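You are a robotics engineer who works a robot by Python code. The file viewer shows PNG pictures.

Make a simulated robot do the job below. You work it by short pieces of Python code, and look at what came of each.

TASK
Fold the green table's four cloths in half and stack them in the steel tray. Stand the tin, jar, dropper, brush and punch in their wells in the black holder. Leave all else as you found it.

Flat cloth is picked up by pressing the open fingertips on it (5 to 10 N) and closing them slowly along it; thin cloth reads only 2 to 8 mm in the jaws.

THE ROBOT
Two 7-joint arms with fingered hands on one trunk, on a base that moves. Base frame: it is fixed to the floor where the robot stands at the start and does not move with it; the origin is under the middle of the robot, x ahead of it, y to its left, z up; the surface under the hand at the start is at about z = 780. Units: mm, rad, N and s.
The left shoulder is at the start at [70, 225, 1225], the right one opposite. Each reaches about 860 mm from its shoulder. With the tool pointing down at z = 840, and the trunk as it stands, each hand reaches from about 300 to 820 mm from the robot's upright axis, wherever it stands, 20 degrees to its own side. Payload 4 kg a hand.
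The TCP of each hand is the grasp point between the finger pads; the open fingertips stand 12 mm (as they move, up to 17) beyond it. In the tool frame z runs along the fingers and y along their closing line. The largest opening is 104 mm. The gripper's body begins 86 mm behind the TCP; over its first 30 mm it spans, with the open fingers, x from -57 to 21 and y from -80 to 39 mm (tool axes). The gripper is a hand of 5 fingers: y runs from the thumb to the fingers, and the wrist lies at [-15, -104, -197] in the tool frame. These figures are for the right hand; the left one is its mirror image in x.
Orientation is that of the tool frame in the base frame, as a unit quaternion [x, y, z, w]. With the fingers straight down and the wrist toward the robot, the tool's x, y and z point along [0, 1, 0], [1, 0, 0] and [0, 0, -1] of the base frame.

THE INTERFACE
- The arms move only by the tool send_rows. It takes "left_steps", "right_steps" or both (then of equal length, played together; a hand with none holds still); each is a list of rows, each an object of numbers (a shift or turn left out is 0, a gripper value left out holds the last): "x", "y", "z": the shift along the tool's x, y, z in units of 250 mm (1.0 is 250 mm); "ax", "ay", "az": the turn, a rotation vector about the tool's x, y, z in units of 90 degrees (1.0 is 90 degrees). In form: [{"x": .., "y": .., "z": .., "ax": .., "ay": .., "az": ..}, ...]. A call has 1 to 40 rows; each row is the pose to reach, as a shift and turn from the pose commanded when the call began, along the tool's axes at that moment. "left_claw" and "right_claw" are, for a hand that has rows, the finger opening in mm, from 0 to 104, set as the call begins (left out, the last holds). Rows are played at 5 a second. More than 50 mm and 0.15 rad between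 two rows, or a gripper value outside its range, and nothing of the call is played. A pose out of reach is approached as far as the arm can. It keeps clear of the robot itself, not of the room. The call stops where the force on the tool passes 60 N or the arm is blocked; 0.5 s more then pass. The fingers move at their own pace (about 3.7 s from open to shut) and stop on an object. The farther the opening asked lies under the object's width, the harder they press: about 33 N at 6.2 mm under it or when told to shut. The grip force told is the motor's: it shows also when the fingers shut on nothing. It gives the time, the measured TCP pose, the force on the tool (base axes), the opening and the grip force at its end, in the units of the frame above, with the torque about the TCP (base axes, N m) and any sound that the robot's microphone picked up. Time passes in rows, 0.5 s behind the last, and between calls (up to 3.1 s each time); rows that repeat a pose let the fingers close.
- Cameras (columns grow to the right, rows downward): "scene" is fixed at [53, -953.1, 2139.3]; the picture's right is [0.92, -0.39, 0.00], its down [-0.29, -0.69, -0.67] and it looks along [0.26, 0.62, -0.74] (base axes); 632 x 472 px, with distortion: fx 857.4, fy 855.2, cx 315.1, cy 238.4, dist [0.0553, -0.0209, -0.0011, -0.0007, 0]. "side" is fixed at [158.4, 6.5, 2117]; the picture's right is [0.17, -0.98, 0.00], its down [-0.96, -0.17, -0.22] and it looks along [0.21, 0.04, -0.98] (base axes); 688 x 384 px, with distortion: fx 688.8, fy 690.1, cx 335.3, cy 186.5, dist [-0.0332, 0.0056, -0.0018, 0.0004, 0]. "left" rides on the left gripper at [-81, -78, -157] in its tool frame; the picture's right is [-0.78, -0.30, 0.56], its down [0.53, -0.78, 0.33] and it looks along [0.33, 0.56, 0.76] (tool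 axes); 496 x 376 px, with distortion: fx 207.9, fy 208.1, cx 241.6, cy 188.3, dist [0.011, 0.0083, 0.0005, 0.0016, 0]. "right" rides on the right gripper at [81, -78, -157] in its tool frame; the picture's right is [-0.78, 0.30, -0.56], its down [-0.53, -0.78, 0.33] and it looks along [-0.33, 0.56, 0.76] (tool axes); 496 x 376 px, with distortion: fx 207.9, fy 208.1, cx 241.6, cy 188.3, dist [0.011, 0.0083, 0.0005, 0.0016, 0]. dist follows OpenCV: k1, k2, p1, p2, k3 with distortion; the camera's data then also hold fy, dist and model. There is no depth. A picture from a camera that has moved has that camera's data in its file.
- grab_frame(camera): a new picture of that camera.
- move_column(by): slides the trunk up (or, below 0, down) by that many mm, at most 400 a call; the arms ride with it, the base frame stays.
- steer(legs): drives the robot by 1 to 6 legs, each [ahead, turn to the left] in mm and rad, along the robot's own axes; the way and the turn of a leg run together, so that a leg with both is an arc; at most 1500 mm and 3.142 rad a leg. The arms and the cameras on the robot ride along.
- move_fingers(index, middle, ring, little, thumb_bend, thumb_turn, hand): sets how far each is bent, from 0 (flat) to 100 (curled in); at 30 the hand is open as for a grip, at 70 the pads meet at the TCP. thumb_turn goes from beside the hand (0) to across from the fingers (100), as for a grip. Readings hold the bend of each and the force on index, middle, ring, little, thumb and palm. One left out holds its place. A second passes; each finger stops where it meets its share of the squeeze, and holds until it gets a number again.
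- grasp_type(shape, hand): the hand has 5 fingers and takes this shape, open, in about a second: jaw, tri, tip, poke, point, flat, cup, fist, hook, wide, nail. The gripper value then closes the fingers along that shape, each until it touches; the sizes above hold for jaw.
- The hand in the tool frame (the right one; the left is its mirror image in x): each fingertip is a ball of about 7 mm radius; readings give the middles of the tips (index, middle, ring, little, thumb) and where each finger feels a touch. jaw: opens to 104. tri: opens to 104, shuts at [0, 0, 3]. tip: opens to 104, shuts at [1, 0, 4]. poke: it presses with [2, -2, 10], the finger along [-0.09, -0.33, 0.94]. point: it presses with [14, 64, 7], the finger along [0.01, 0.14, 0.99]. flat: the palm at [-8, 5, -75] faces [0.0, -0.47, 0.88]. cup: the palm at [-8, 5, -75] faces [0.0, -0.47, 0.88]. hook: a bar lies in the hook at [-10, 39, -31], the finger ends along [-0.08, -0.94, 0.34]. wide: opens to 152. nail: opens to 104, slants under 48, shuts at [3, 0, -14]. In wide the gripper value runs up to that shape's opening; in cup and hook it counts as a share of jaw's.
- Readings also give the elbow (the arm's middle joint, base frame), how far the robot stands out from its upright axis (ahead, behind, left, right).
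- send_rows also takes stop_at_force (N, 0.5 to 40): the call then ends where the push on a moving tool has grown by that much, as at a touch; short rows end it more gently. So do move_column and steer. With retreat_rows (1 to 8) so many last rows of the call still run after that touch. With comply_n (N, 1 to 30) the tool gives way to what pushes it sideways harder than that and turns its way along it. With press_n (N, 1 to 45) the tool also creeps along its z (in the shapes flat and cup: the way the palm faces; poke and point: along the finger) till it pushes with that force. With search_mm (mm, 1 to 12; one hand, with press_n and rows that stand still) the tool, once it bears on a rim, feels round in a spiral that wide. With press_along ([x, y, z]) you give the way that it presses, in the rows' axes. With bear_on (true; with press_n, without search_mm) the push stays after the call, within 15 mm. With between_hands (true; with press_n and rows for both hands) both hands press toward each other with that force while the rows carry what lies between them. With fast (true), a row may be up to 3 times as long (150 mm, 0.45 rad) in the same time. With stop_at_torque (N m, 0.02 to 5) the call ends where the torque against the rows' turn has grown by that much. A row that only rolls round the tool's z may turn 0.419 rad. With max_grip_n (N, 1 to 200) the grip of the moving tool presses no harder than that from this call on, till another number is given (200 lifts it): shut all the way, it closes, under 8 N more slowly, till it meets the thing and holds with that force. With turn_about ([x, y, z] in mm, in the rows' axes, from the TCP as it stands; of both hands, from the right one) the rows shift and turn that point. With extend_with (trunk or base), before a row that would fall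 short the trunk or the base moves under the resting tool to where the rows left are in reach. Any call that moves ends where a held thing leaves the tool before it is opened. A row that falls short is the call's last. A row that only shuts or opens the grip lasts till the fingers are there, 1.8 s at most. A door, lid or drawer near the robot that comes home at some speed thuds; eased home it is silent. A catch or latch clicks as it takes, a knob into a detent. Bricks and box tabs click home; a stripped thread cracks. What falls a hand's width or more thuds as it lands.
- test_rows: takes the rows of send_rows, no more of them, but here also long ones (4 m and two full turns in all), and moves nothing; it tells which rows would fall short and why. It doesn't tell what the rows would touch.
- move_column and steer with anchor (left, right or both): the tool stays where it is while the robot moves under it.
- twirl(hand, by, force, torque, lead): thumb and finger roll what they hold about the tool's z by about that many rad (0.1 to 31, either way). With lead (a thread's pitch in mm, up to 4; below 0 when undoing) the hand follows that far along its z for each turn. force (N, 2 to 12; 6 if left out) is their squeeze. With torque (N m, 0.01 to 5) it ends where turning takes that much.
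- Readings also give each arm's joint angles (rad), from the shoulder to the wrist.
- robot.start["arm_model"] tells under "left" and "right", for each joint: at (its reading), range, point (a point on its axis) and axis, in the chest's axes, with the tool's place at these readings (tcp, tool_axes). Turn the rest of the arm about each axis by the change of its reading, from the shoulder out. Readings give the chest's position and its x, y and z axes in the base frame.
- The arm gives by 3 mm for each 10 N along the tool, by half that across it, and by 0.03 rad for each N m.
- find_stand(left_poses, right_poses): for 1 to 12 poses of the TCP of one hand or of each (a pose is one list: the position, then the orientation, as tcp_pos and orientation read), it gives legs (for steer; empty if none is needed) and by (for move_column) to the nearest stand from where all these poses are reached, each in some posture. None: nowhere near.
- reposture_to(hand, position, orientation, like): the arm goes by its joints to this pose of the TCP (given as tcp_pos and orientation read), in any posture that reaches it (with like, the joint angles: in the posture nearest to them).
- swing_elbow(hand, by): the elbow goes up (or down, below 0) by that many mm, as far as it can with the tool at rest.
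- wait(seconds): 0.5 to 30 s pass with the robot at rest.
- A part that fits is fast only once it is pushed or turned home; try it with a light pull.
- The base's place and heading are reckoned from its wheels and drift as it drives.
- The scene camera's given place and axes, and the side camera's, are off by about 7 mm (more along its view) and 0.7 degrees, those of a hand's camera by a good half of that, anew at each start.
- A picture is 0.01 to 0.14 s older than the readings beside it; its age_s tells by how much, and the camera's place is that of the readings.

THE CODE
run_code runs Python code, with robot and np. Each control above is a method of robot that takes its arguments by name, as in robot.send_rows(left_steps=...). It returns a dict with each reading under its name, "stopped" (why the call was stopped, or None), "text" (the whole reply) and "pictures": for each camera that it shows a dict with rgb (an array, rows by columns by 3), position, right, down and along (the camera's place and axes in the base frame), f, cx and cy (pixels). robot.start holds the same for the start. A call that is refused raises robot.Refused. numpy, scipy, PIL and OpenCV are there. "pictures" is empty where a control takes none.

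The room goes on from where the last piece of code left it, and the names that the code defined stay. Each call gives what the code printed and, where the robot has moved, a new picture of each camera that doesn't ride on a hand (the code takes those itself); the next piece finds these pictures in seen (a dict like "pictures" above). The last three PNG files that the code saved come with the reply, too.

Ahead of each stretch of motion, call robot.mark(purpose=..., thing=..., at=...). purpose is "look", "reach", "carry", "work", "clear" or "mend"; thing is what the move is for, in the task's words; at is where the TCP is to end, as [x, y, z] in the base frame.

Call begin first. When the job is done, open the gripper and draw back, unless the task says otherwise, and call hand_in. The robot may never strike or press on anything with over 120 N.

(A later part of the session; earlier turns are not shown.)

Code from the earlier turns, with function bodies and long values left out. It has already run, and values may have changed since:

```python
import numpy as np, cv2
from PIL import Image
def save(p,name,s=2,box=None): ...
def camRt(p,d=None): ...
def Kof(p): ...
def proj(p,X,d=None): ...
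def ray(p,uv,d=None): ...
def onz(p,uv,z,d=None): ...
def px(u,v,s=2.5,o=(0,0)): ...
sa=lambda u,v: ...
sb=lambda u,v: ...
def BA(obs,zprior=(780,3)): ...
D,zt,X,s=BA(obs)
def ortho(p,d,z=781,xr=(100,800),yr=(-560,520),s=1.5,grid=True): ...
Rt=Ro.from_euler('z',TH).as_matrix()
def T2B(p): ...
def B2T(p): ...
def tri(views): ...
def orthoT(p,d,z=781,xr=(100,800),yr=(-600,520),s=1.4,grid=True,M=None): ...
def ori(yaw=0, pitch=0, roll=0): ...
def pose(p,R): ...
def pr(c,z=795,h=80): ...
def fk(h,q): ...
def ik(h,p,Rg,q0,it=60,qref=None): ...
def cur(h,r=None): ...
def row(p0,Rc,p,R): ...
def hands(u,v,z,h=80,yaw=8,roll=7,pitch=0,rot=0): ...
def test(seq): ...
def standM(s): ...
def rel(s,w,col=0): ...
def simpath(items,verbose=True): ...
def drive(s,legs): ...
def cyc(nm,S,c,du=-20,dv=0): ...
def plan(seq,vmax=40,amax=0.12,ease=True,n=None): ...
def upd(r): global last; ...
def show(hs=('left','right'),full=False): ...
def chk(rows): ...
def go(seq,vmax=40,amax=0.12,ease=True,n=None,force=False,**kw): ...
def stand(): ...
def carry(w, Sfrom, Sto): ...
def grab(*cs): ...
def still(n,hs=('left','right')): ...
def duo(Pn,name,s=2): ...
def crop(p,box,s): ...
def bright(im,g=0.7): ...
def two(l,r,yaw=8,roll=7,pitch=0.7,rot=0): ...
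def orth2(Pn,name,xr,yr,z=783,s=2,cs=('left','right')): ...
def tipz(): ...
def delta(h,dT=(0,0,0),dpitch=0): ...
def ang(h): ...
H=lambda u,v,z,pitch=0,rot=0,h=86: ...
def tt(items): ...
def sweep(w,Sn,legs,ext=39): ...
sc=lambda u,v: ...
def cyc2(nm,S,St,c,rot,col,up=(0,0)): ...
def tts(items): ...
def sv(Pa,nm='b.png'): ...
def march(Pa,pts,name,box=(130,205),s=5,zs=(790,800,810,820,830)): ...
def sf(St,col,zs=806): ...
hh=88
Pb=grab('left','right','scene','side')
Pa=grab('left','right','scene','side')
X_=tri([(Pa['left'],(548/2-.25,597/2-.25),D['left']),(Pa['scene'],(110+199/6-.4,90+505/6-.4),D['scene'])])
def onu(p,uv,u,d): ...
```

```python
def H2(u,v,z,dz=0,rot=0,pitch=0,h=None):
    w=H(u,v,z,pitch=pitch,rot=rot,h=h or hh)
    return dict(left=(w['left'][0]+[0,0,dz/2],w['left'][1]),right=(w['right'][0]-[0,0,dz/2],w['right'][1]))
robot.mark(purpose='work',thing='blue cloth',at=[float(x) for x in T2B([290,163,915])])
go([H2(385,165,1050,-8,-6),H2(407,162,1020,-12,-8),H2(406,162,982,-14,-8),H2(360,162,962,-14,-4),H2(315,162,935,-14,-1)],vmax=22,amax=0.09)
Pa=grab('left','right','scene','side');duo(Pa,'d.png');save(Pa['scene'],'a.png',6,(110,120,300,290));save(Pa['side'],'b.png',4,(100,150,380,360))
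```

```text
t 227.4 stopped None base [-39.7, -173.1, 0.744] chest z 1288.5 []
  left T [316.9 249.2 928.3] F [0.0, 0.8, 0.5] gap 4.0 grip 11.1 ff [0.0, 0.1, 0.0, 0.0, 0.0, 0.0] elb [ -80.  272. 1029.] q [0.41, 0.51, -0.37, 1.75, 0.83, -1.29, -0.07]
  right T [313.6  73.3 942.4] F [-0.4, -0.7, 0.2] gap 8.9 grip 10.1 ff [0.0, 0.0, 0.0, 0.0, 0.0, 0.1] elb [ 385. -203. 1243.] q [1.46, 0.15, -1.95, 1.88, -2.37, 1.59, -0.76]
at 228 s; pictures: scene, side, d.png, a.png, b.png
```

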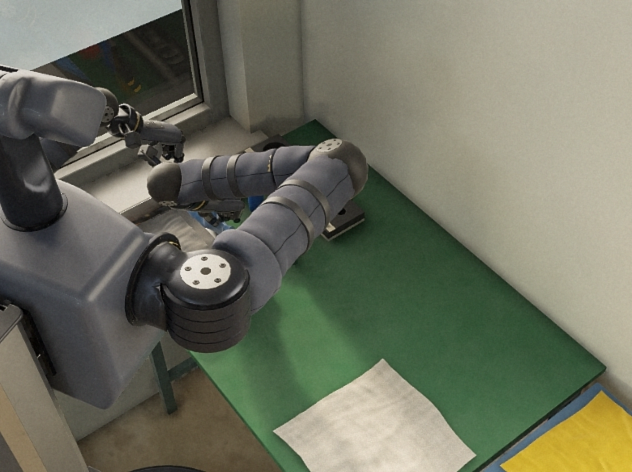

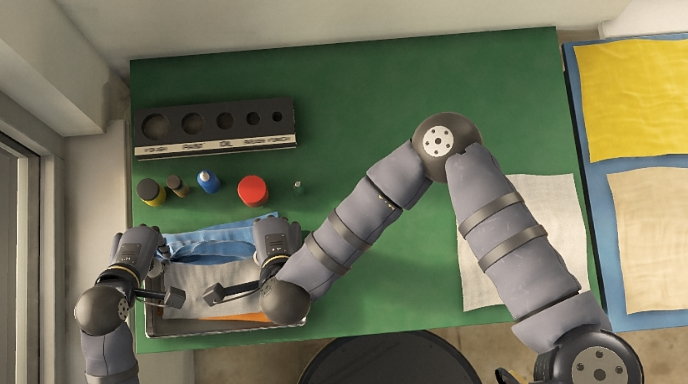

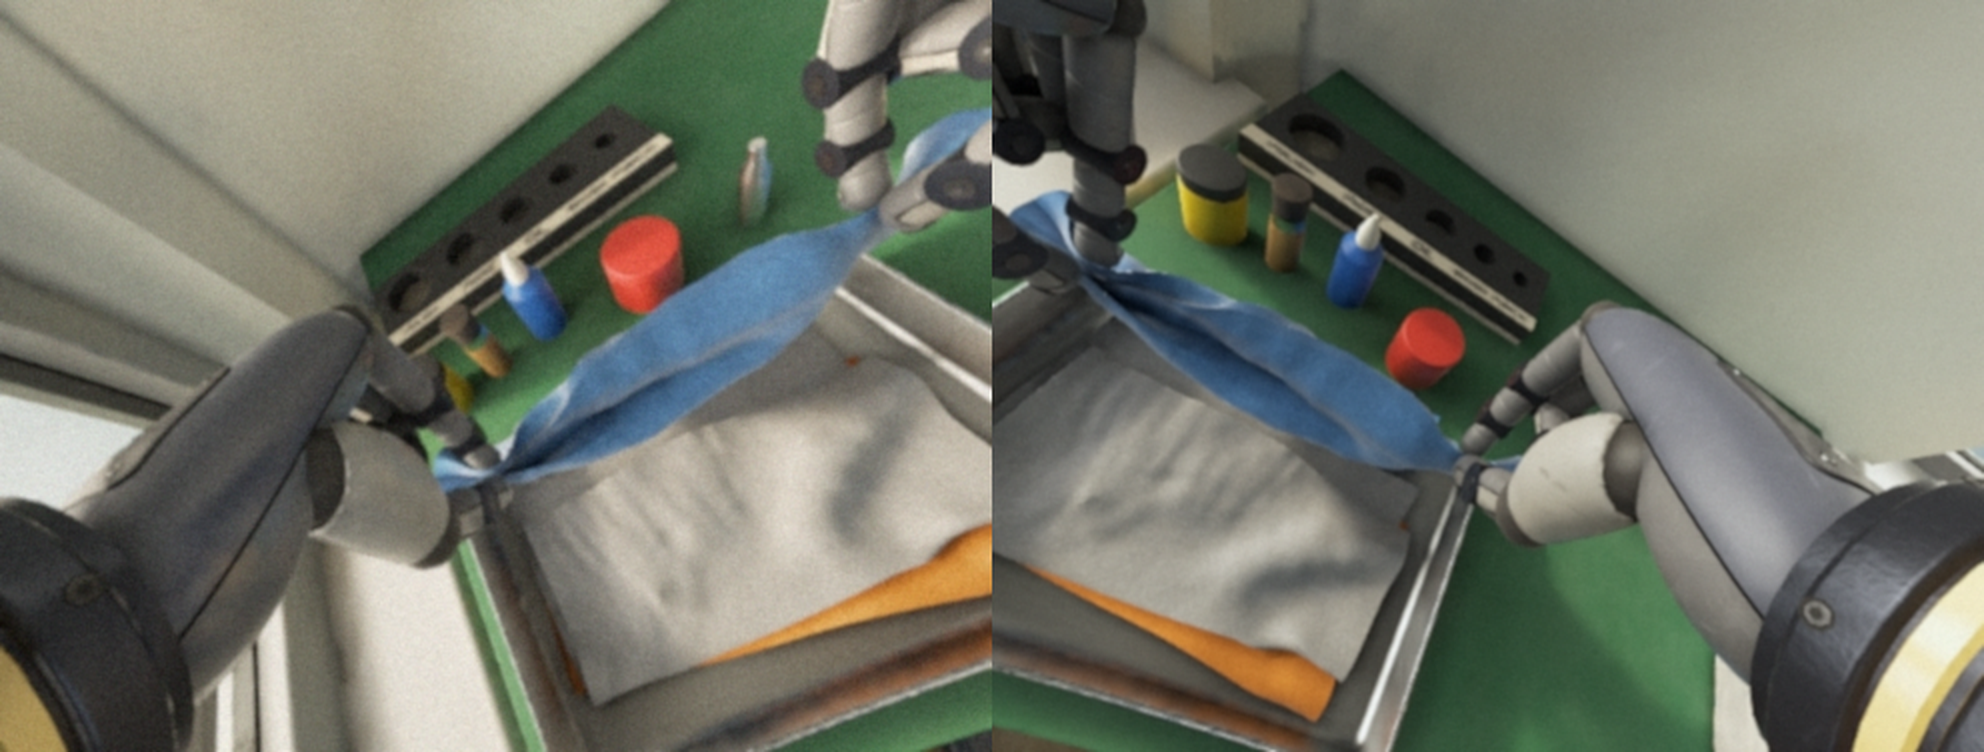

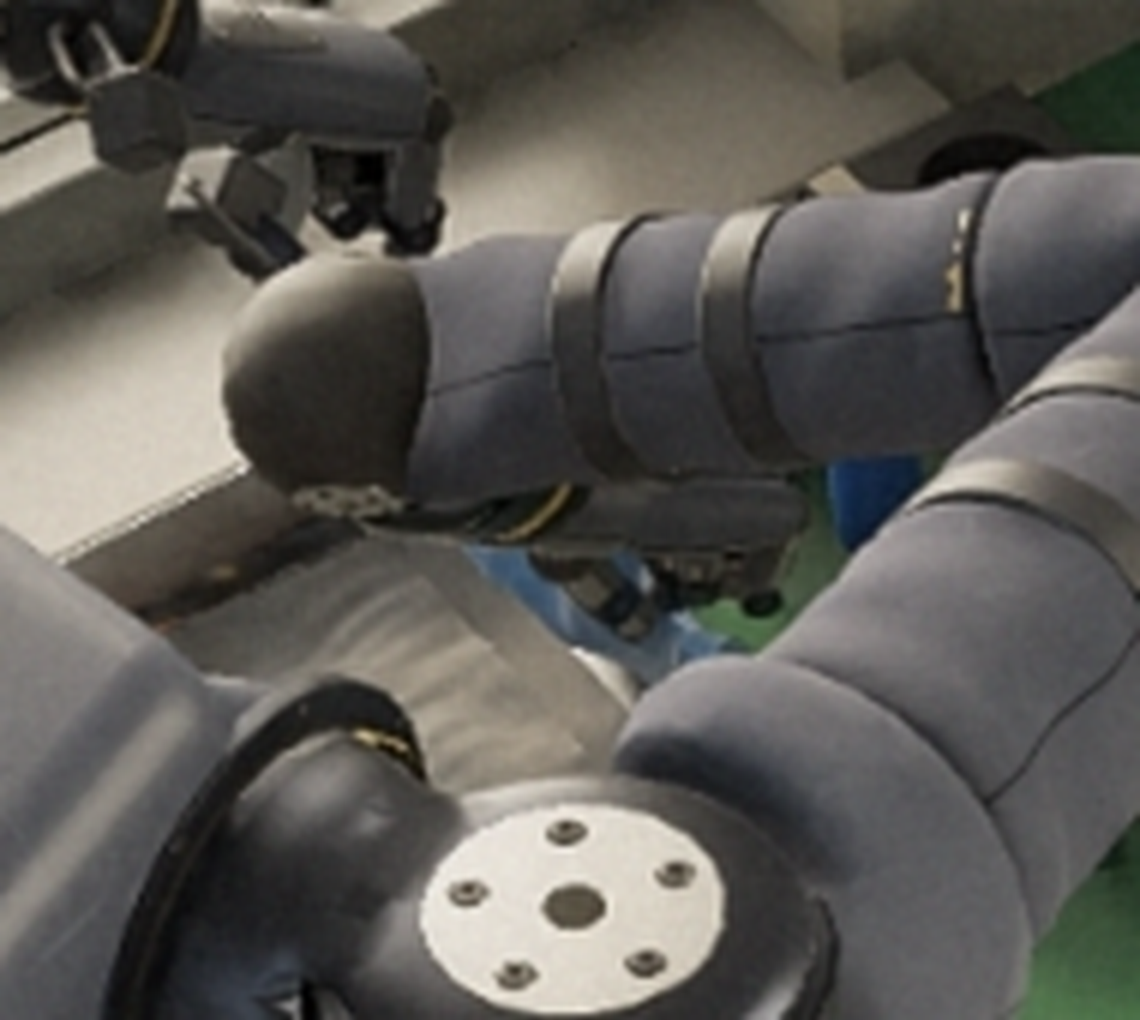

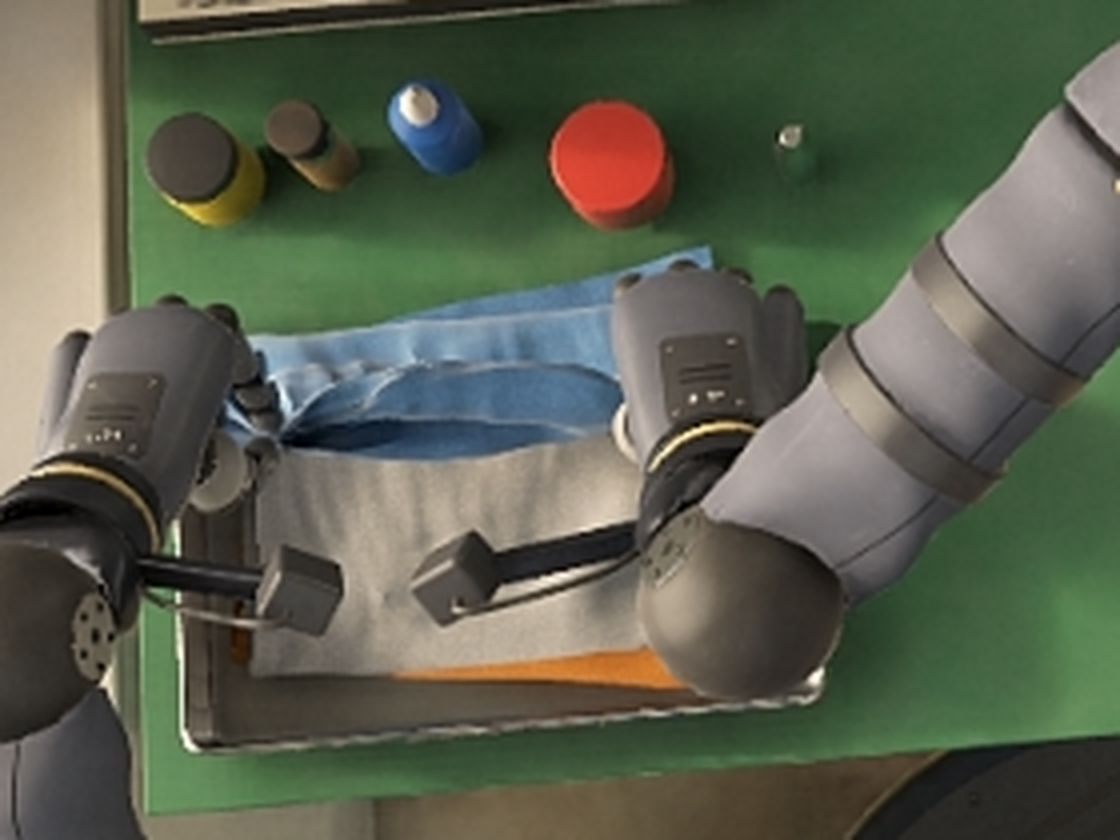

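```python
go([H2(275,166,905,-22,1),H2(240,168,886,-28,1),H2(222,169,880,-30,1)],vmax=18,amax=0.09)
Pa=grab('left','right','scene','side');duo(Pa,'d.png');sv(Pa);orth2(Pa,'p.png',(160,420),(-10,350),z=802,s=2.5)
```

```text
t 230.0 stopped None base [-39.7, -173.1, 0.744] chest z 1287.8 []
  left T [220.5 257.1 865. ] F [0.9, -0.3, 0.1] gap 4.0 grip 11.1 ff [0.0, 0.1, 0.1, 0.0, 0.0, 0.1] elb [-190.  264. 1026.] q [0.05, 0.66, -0.26, 1.91, 0.84, -1.1, -0.1]
  right T [223.9  81.2 894.7] F [0.5, 0.4, 0.5] gap 8.9 grip 9.4 ff [0.0, 0.1, 0.0, 0.1, 0.0, 0.0] elb [ 346. -156. 1186.] q [1.28, -0.03, -2.0, 1.86, -2.47, 1.72, -0.64]
at 230 s; pictures: scene, side, d.png, b.png, p.png
```

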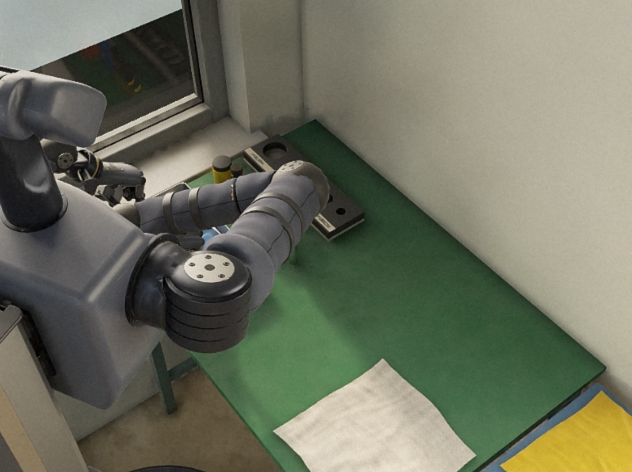

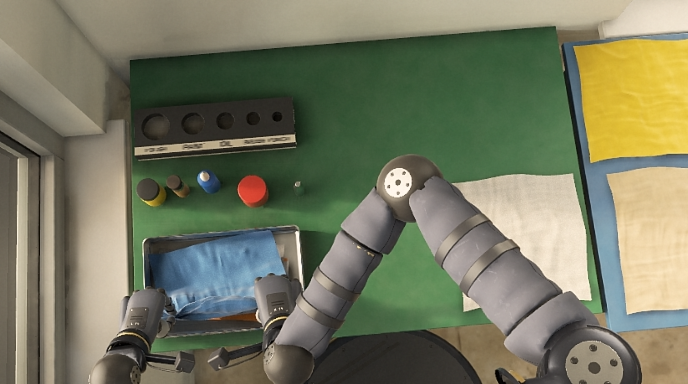

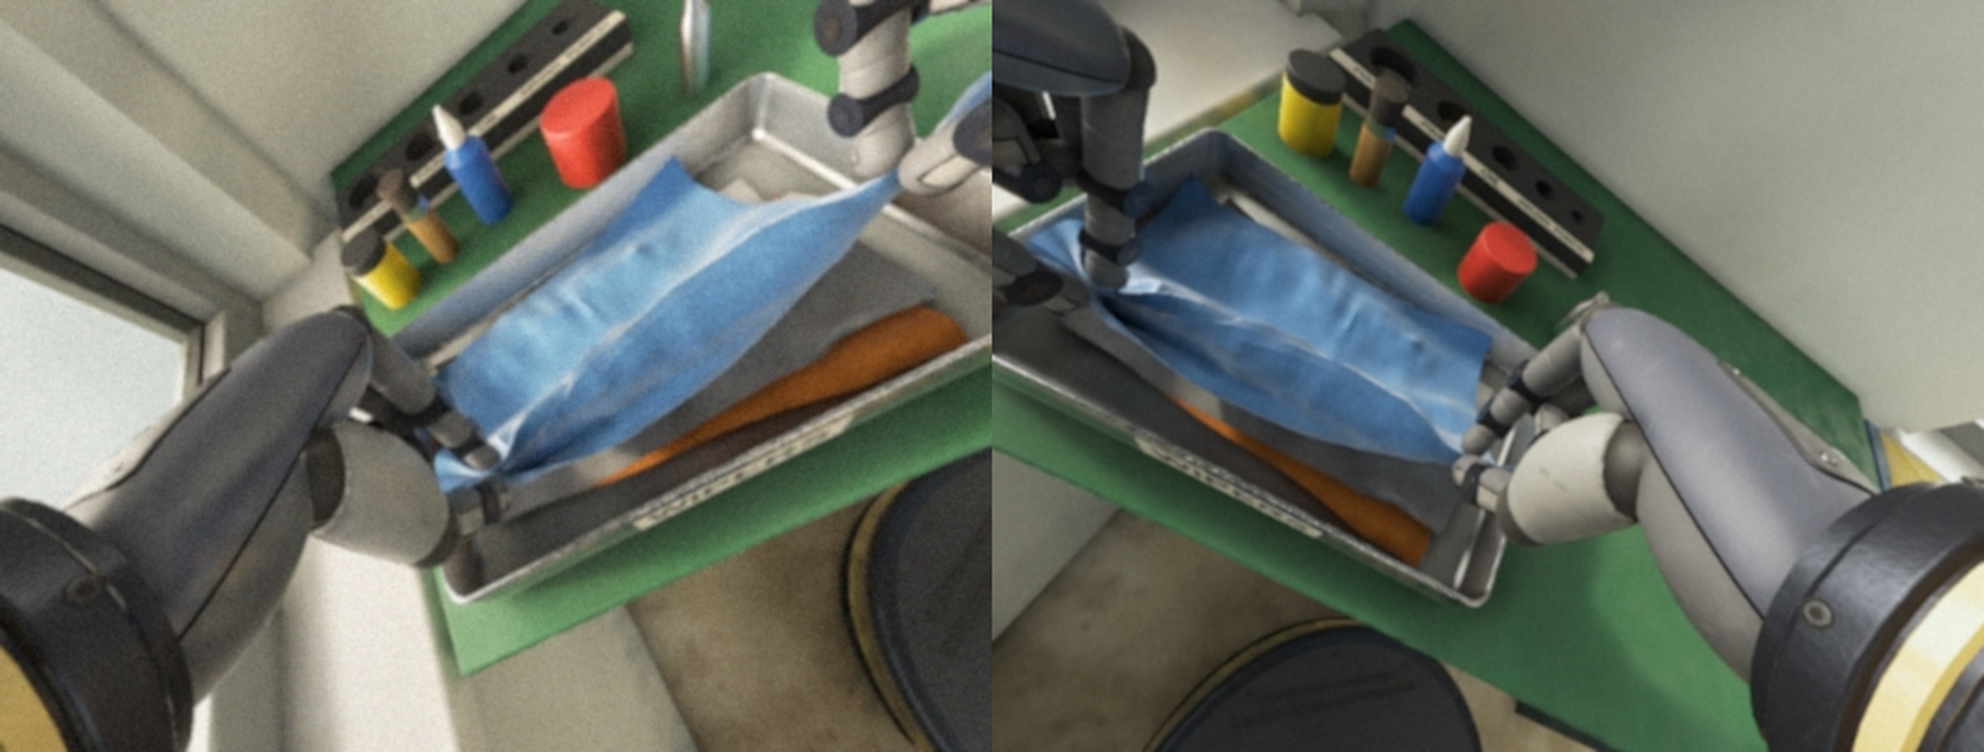

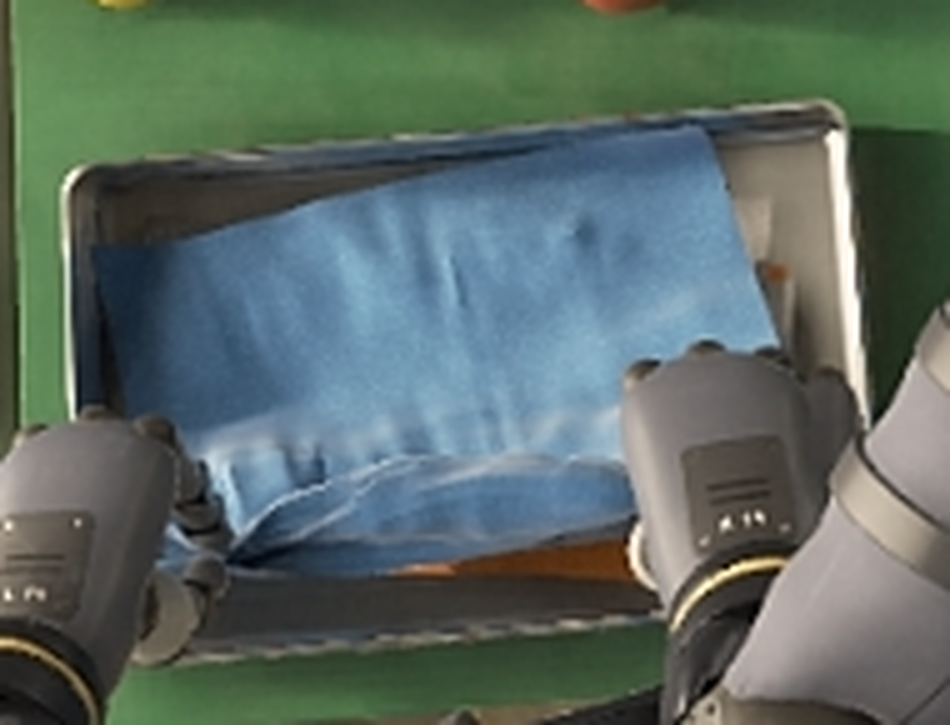

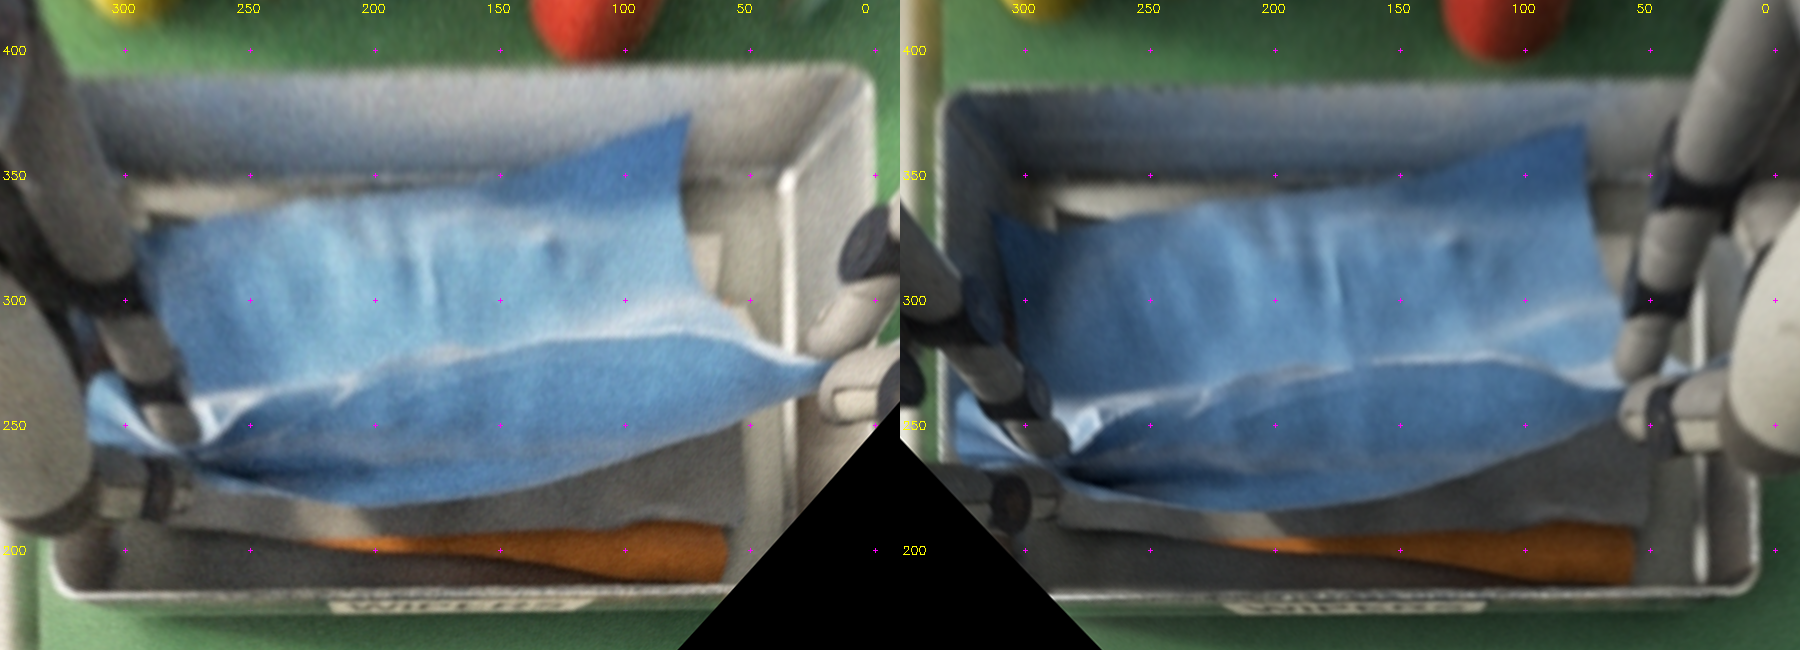

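```python
wl=(T2B([218,250,866]),ori(-1,0,-7));wr=(T2B([196,76,918]),ori(5,-3,7))
go([dict(left=wl,right=wr)],vmax=12,amax=0.07)
Pa=grab('left','right','scene','side');duo(Pa,'d.png');sv(Pa);orth2(Pa,'p.png',(160,420),(-10,350),z=802,s=2.5)
```

```text
t 231.5 stopped None base [-39.7, -173.1, 0.744] chest z 1288.6 []
  left T [217.3 249.6 866. ] F [2.2, -1.6, 1.7] gap 4.0 grip 11.0 ff [0.0, 0.0, 0.0, 0.1, 0.0, 0.0] elb [-194.  260. 1025.] q [0.03, 0.66, -0.26, 1.94, 0.81, -1.1, -0.06]
  right T [195.8  76.  917.7] F [0.2, 0.1, 0.3] gap 8.9 grip 9.6 ff [0.0, 0.1, 0.0, 0.1, 0.0, 0.1] elb [ 346. -157. 1183.] q [1.26, -0.03, -1.92, 1.94, -2.44, 1.78, -0.64]
at 231 s; pictures: scene, side, d.png, b.png, p.png
```

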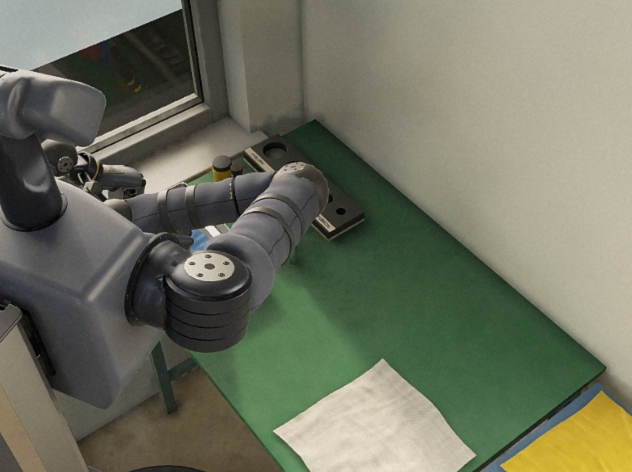

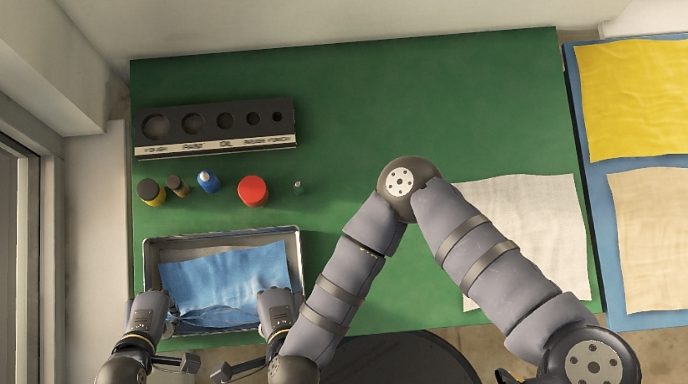

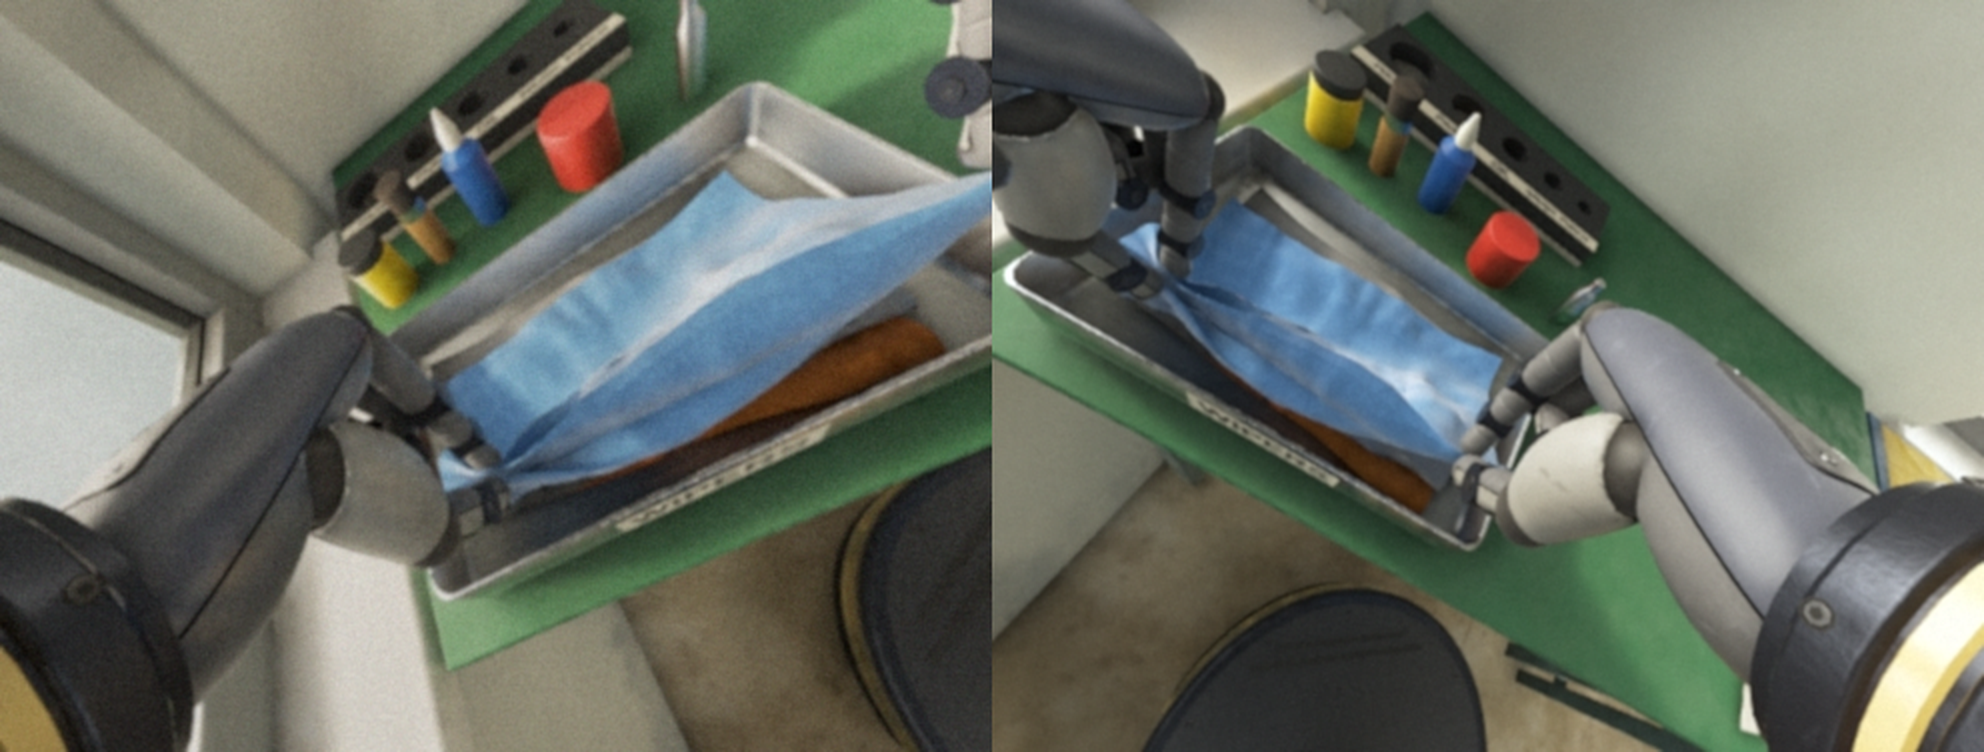

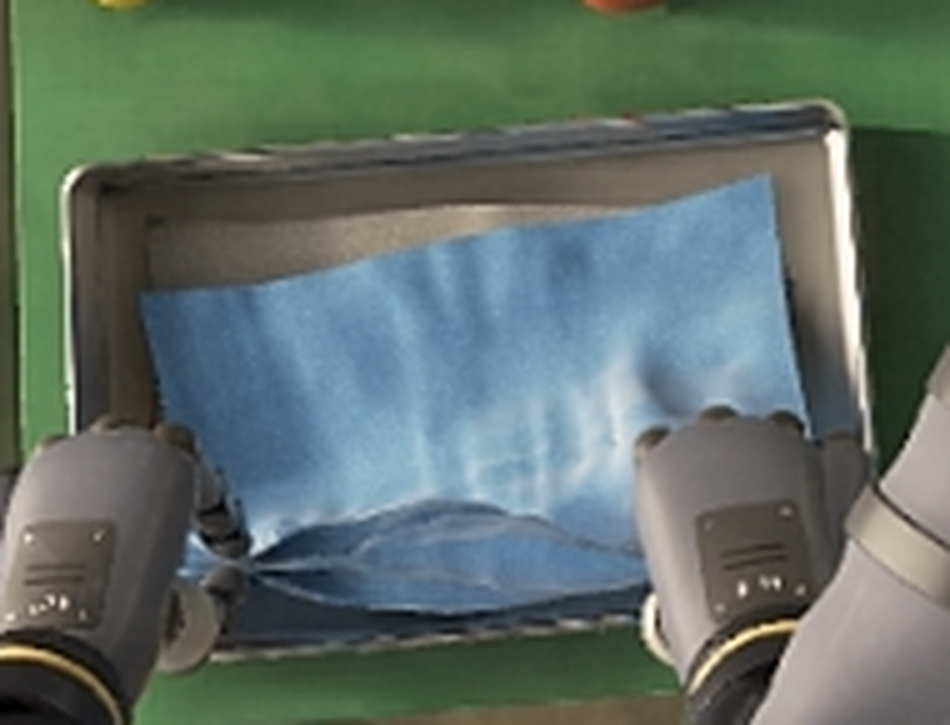

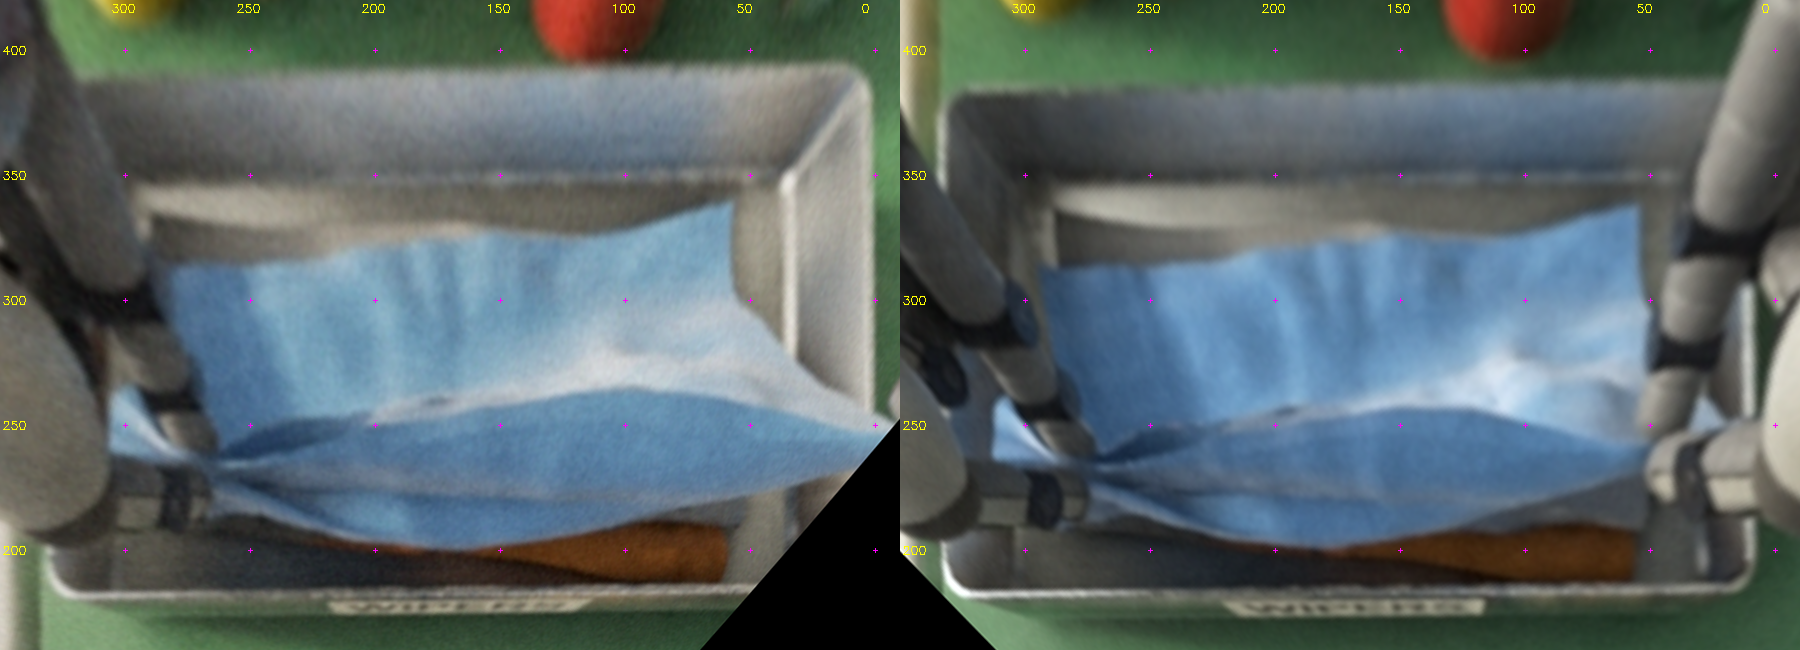

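```python
def W(l,r,yl=0,yr=4,p=0): return dict(left=(T2B(l),ori(yl,p,-7)),right=(T2B(r),ori(yr,p,7)))
go([W([214,250,853],[203,75,884],-1,5,-2),W([232,254,850],[245,80,875],0,4,-3),W([255,258,835],[285,86,848],0,4,-3),W([264,260,819],[303,89,823],0,4,-1)],vmax=16,amax=0.07)
Pa=grab('left','right','scene','side');duo(Pa,'d.png');sv(Pa);orth2(Pa,'p.png',(160,420),(-10,350),z=805,s=2.5)
```

```text
t 234.7 stopped None base [-39.7, -173.1, 0.744] chest z 1288.9 []
  left T [264.4 260.3 818.9] F [0.8, 0.4, 1.5] gap 4.0 grip 10.8 ff [0.0, 0.0, 0.0, 0.0, 0.1, 0.1] elb [-142.  246. 1008.] q [0.17, 0.53, -0.34, 1.67, 0.76, -1.04, -0.14]
  right T [302.6  88.8 822.8] F [1.3, 0.9, -0.2] gap 8.9 grip 10.1 ff [0.1, 0.0, 0.0, 0.1, 0.1, 0.0] elb [ 355. -189. 1164.] q [1.21, 0.07, -2.05, 1.61, -2.57, 1.42, -0.78]
at 235 s; pictures: scene, side, d.png, b.png, p.png
```

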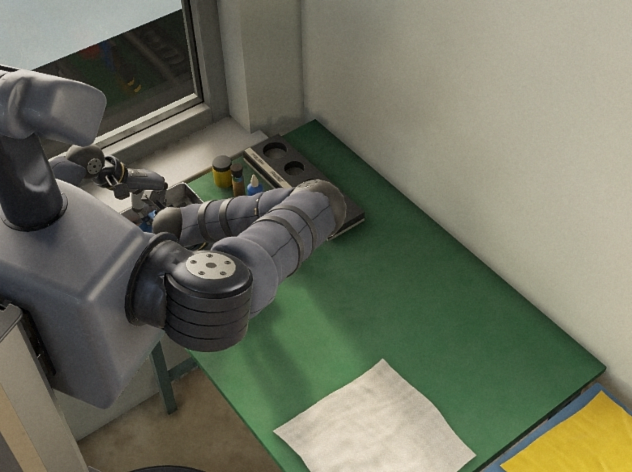

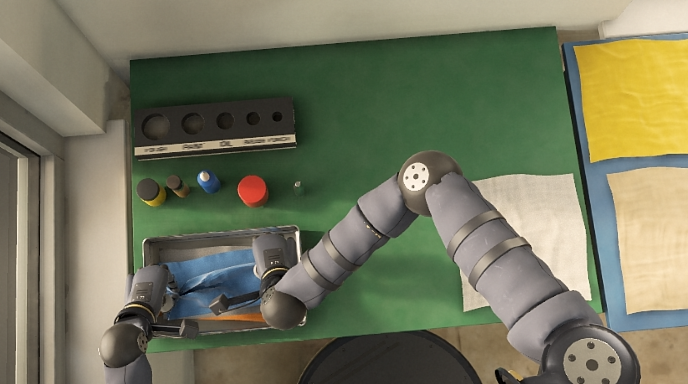

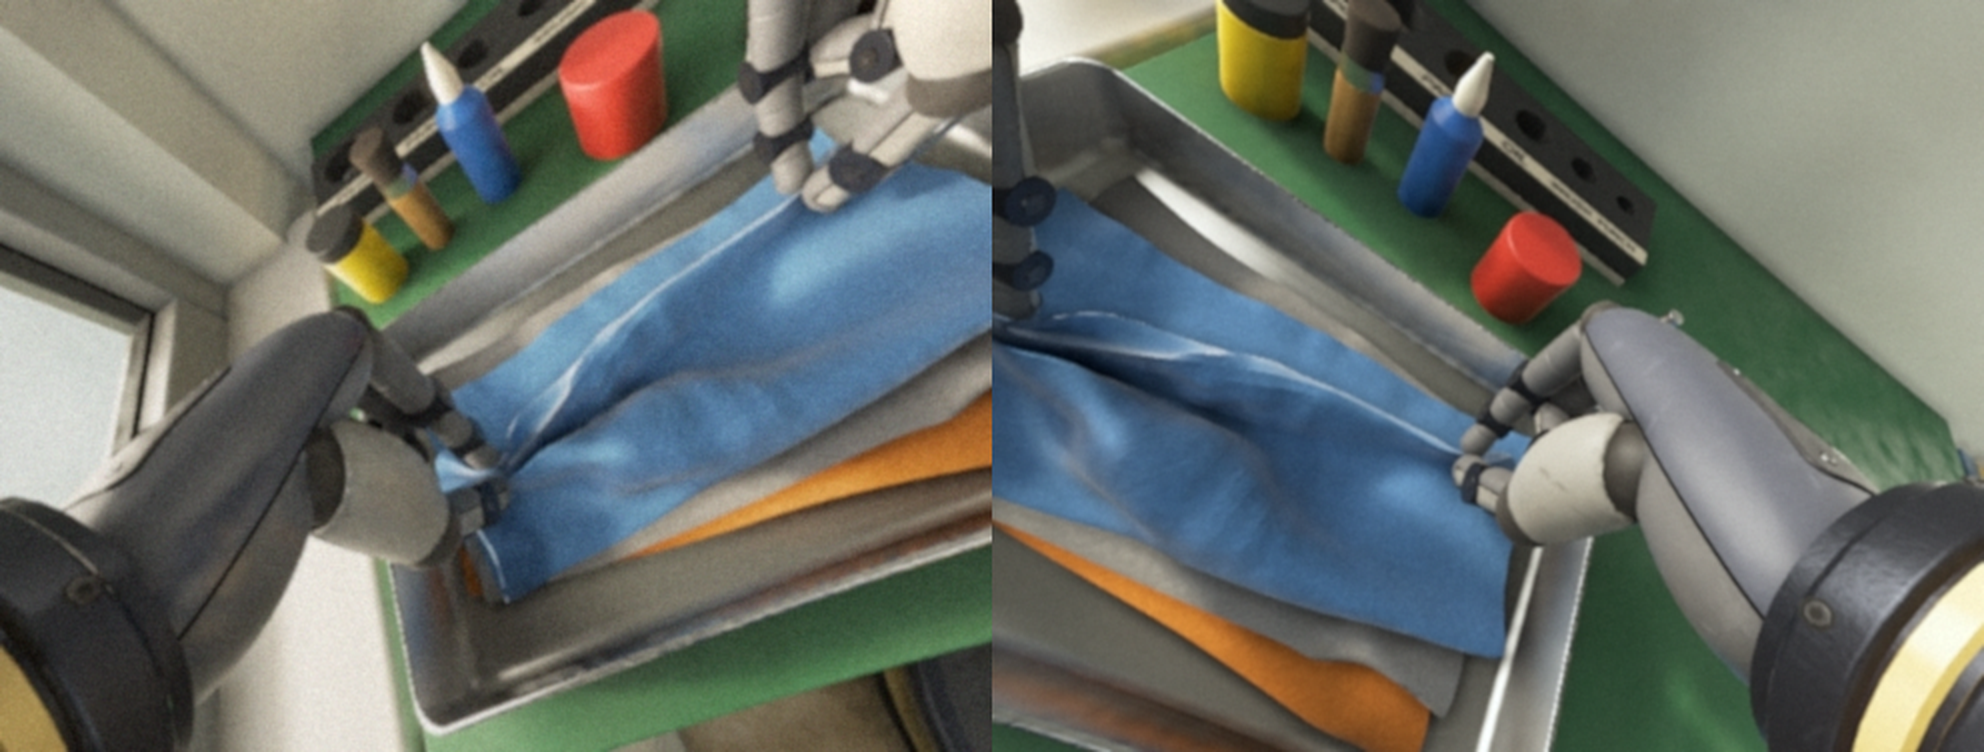

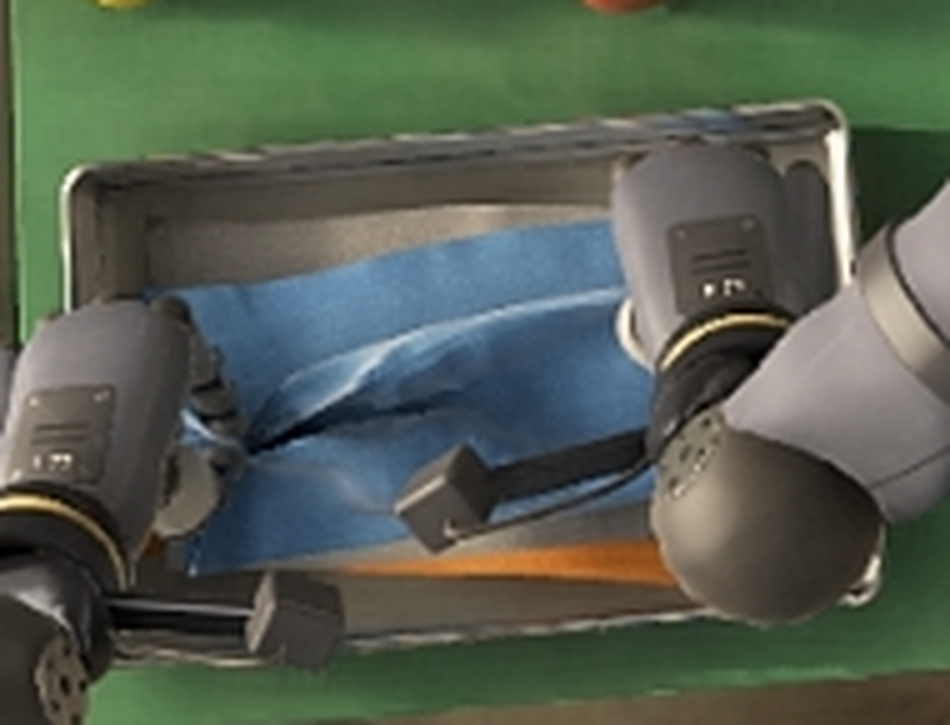

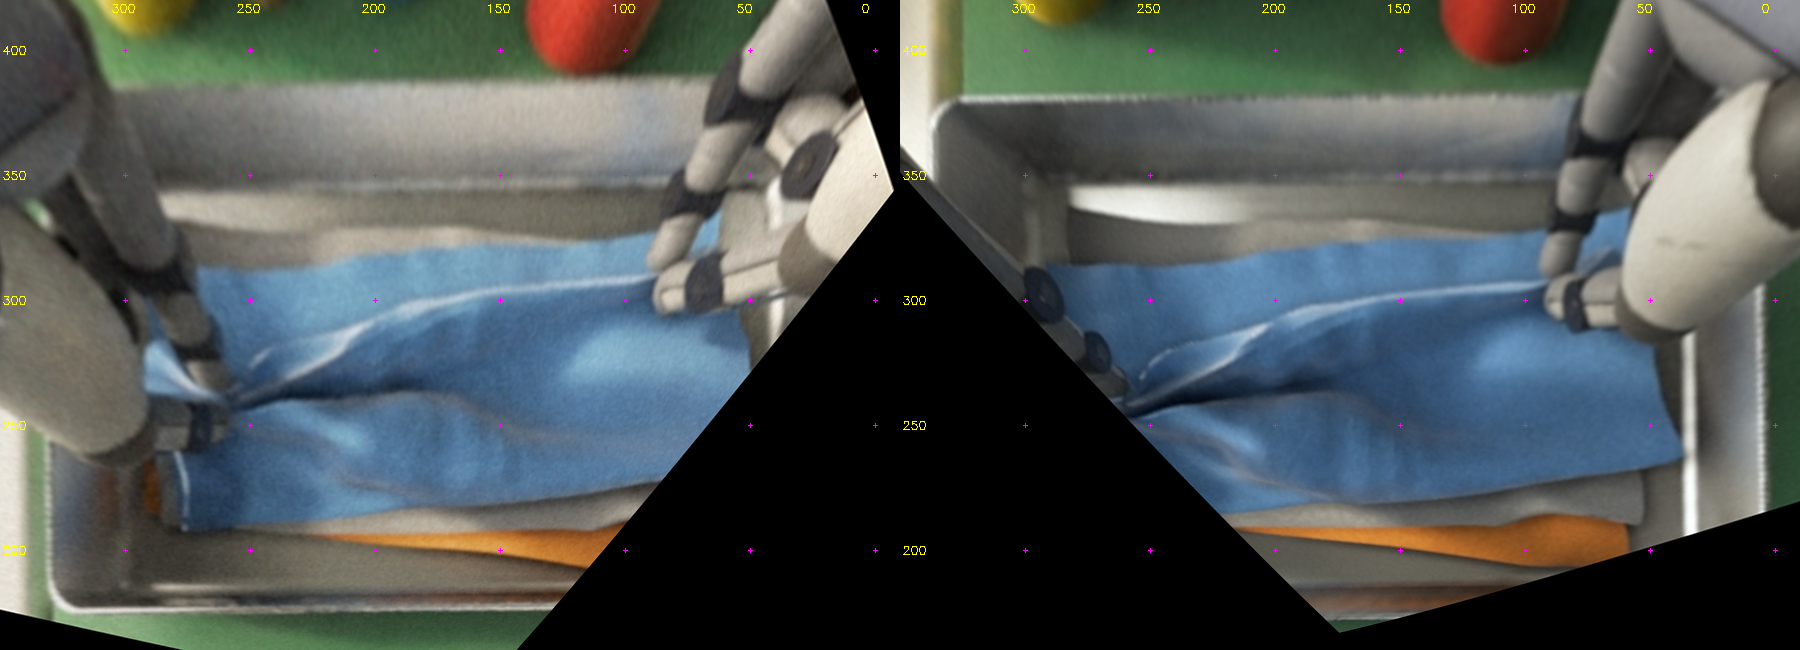

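```python
go([W([264,260,807],[299,89,809],0,4,1)],n=4)
r=upd(robot.send_rows(**still(5),press_n=4));show();tipz()
Pa=grab('left','right');duo(Pa,'c.png')
go([dict(left=delta('left',(17,0,1.5),4),right=delta('right',(14,1,0.5),1))],n=6,ease=False,left_claw=42,right_claw=36);tipz()
Pa=grab('left','right','scene','side');duo(Pa,'d.png');orth2(Pa,'p.png',(160,420),(-10,350),z=803,s=2.5)
```

```text
t 236.0 stopped None base [-39.7, -173.1, 0.744] chest z 1288.9 []
  left T [263.7 260.7 807.3] F [1.0, 0.2, 1.4] gap 4.0 grip 11.0 ff [0.1, 0.0, 0.1, 0.1, 0.0, 0.0] elb [-149.  242. 1006.] q [0.14, 0.53, -0.34, 1.66, 0.77, -0.97, -0.18]
  right T [298.8  89.1 809.2] F [0.6, 1.6, 0.1] gap 8.9 grip 9.9 ff [0.0, 0.1, 0.0, 0.0, 0.0, 0.0] elb [ 346. -180. 1154.] q [1.18, 0.03, -2.09, 1.57, -2.62, 1.44, -0.74]
t 237.5 stopped None base [-39.7, -173.1, 0.744] chest z 1288.9 []
  left T [264.1 259.7 803.2] F [1.5, -0.5, 1.9] gap 4.0 grip 11.0 ff [0.0, 0.0, 0.0, 0.0, 0.1, 0.0] elb [-150.  240. 1005.] q [0.13, 0.52, -0.34, 1.64, 0.78, -0.95, -0.19]
  right T [298.7  89.7 804.8] F [0.1, 1.0, 2.1] gap 8.9 grip 10.3 ff [0.0, 0.0, 0.1, 0.0, 0.0, 0.1] elb [ 344. -180. 1151.] q [1.17, 0.03, -2.09, 1.56, -2.63, 1.44, -0.74]
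    left index [263.6 257.7 800.4] thumb [248.4 259.2 799.9]
    right index [305.9  92.4 802.1] thumb [290.6  90.3 803.2]
t 239.2 stopped None base [-39.7, -173.1, 0.744] chest z 1288.8 []
  left T [281.4 259.7 805.3] F [1.0, 0.1, 1.0] gap 42.9 grip 0.1 ff [0.0, 0.1, 0.1, 0.0, 0.0, 0.0] elb [-145.  237. 1002.] q [0.14, 0.5, -0.34, 1.61, 0.79, -0.88, -0.23]
  right T [312.7  91.  804.4] F [-0.2, 0.2, -1.4] gap 37.6 grip 0.1 ff [0.0, 0.1, 0.1, 0.1, 0.0, 0.1] elb [ 347. -181. 1154.] q [1.18, 0.04, -2.1, 1.53, -2.63, 1.41, -0.75]
    left index [309.1 258.7 803.8] thumb [253.3 259.4 800.6]
    right index [337.5  94.2 801.1] thumb [285.7  89.3 799.9]
at 240 s; pictures: scene, side, c.png, d.png, p.png
```

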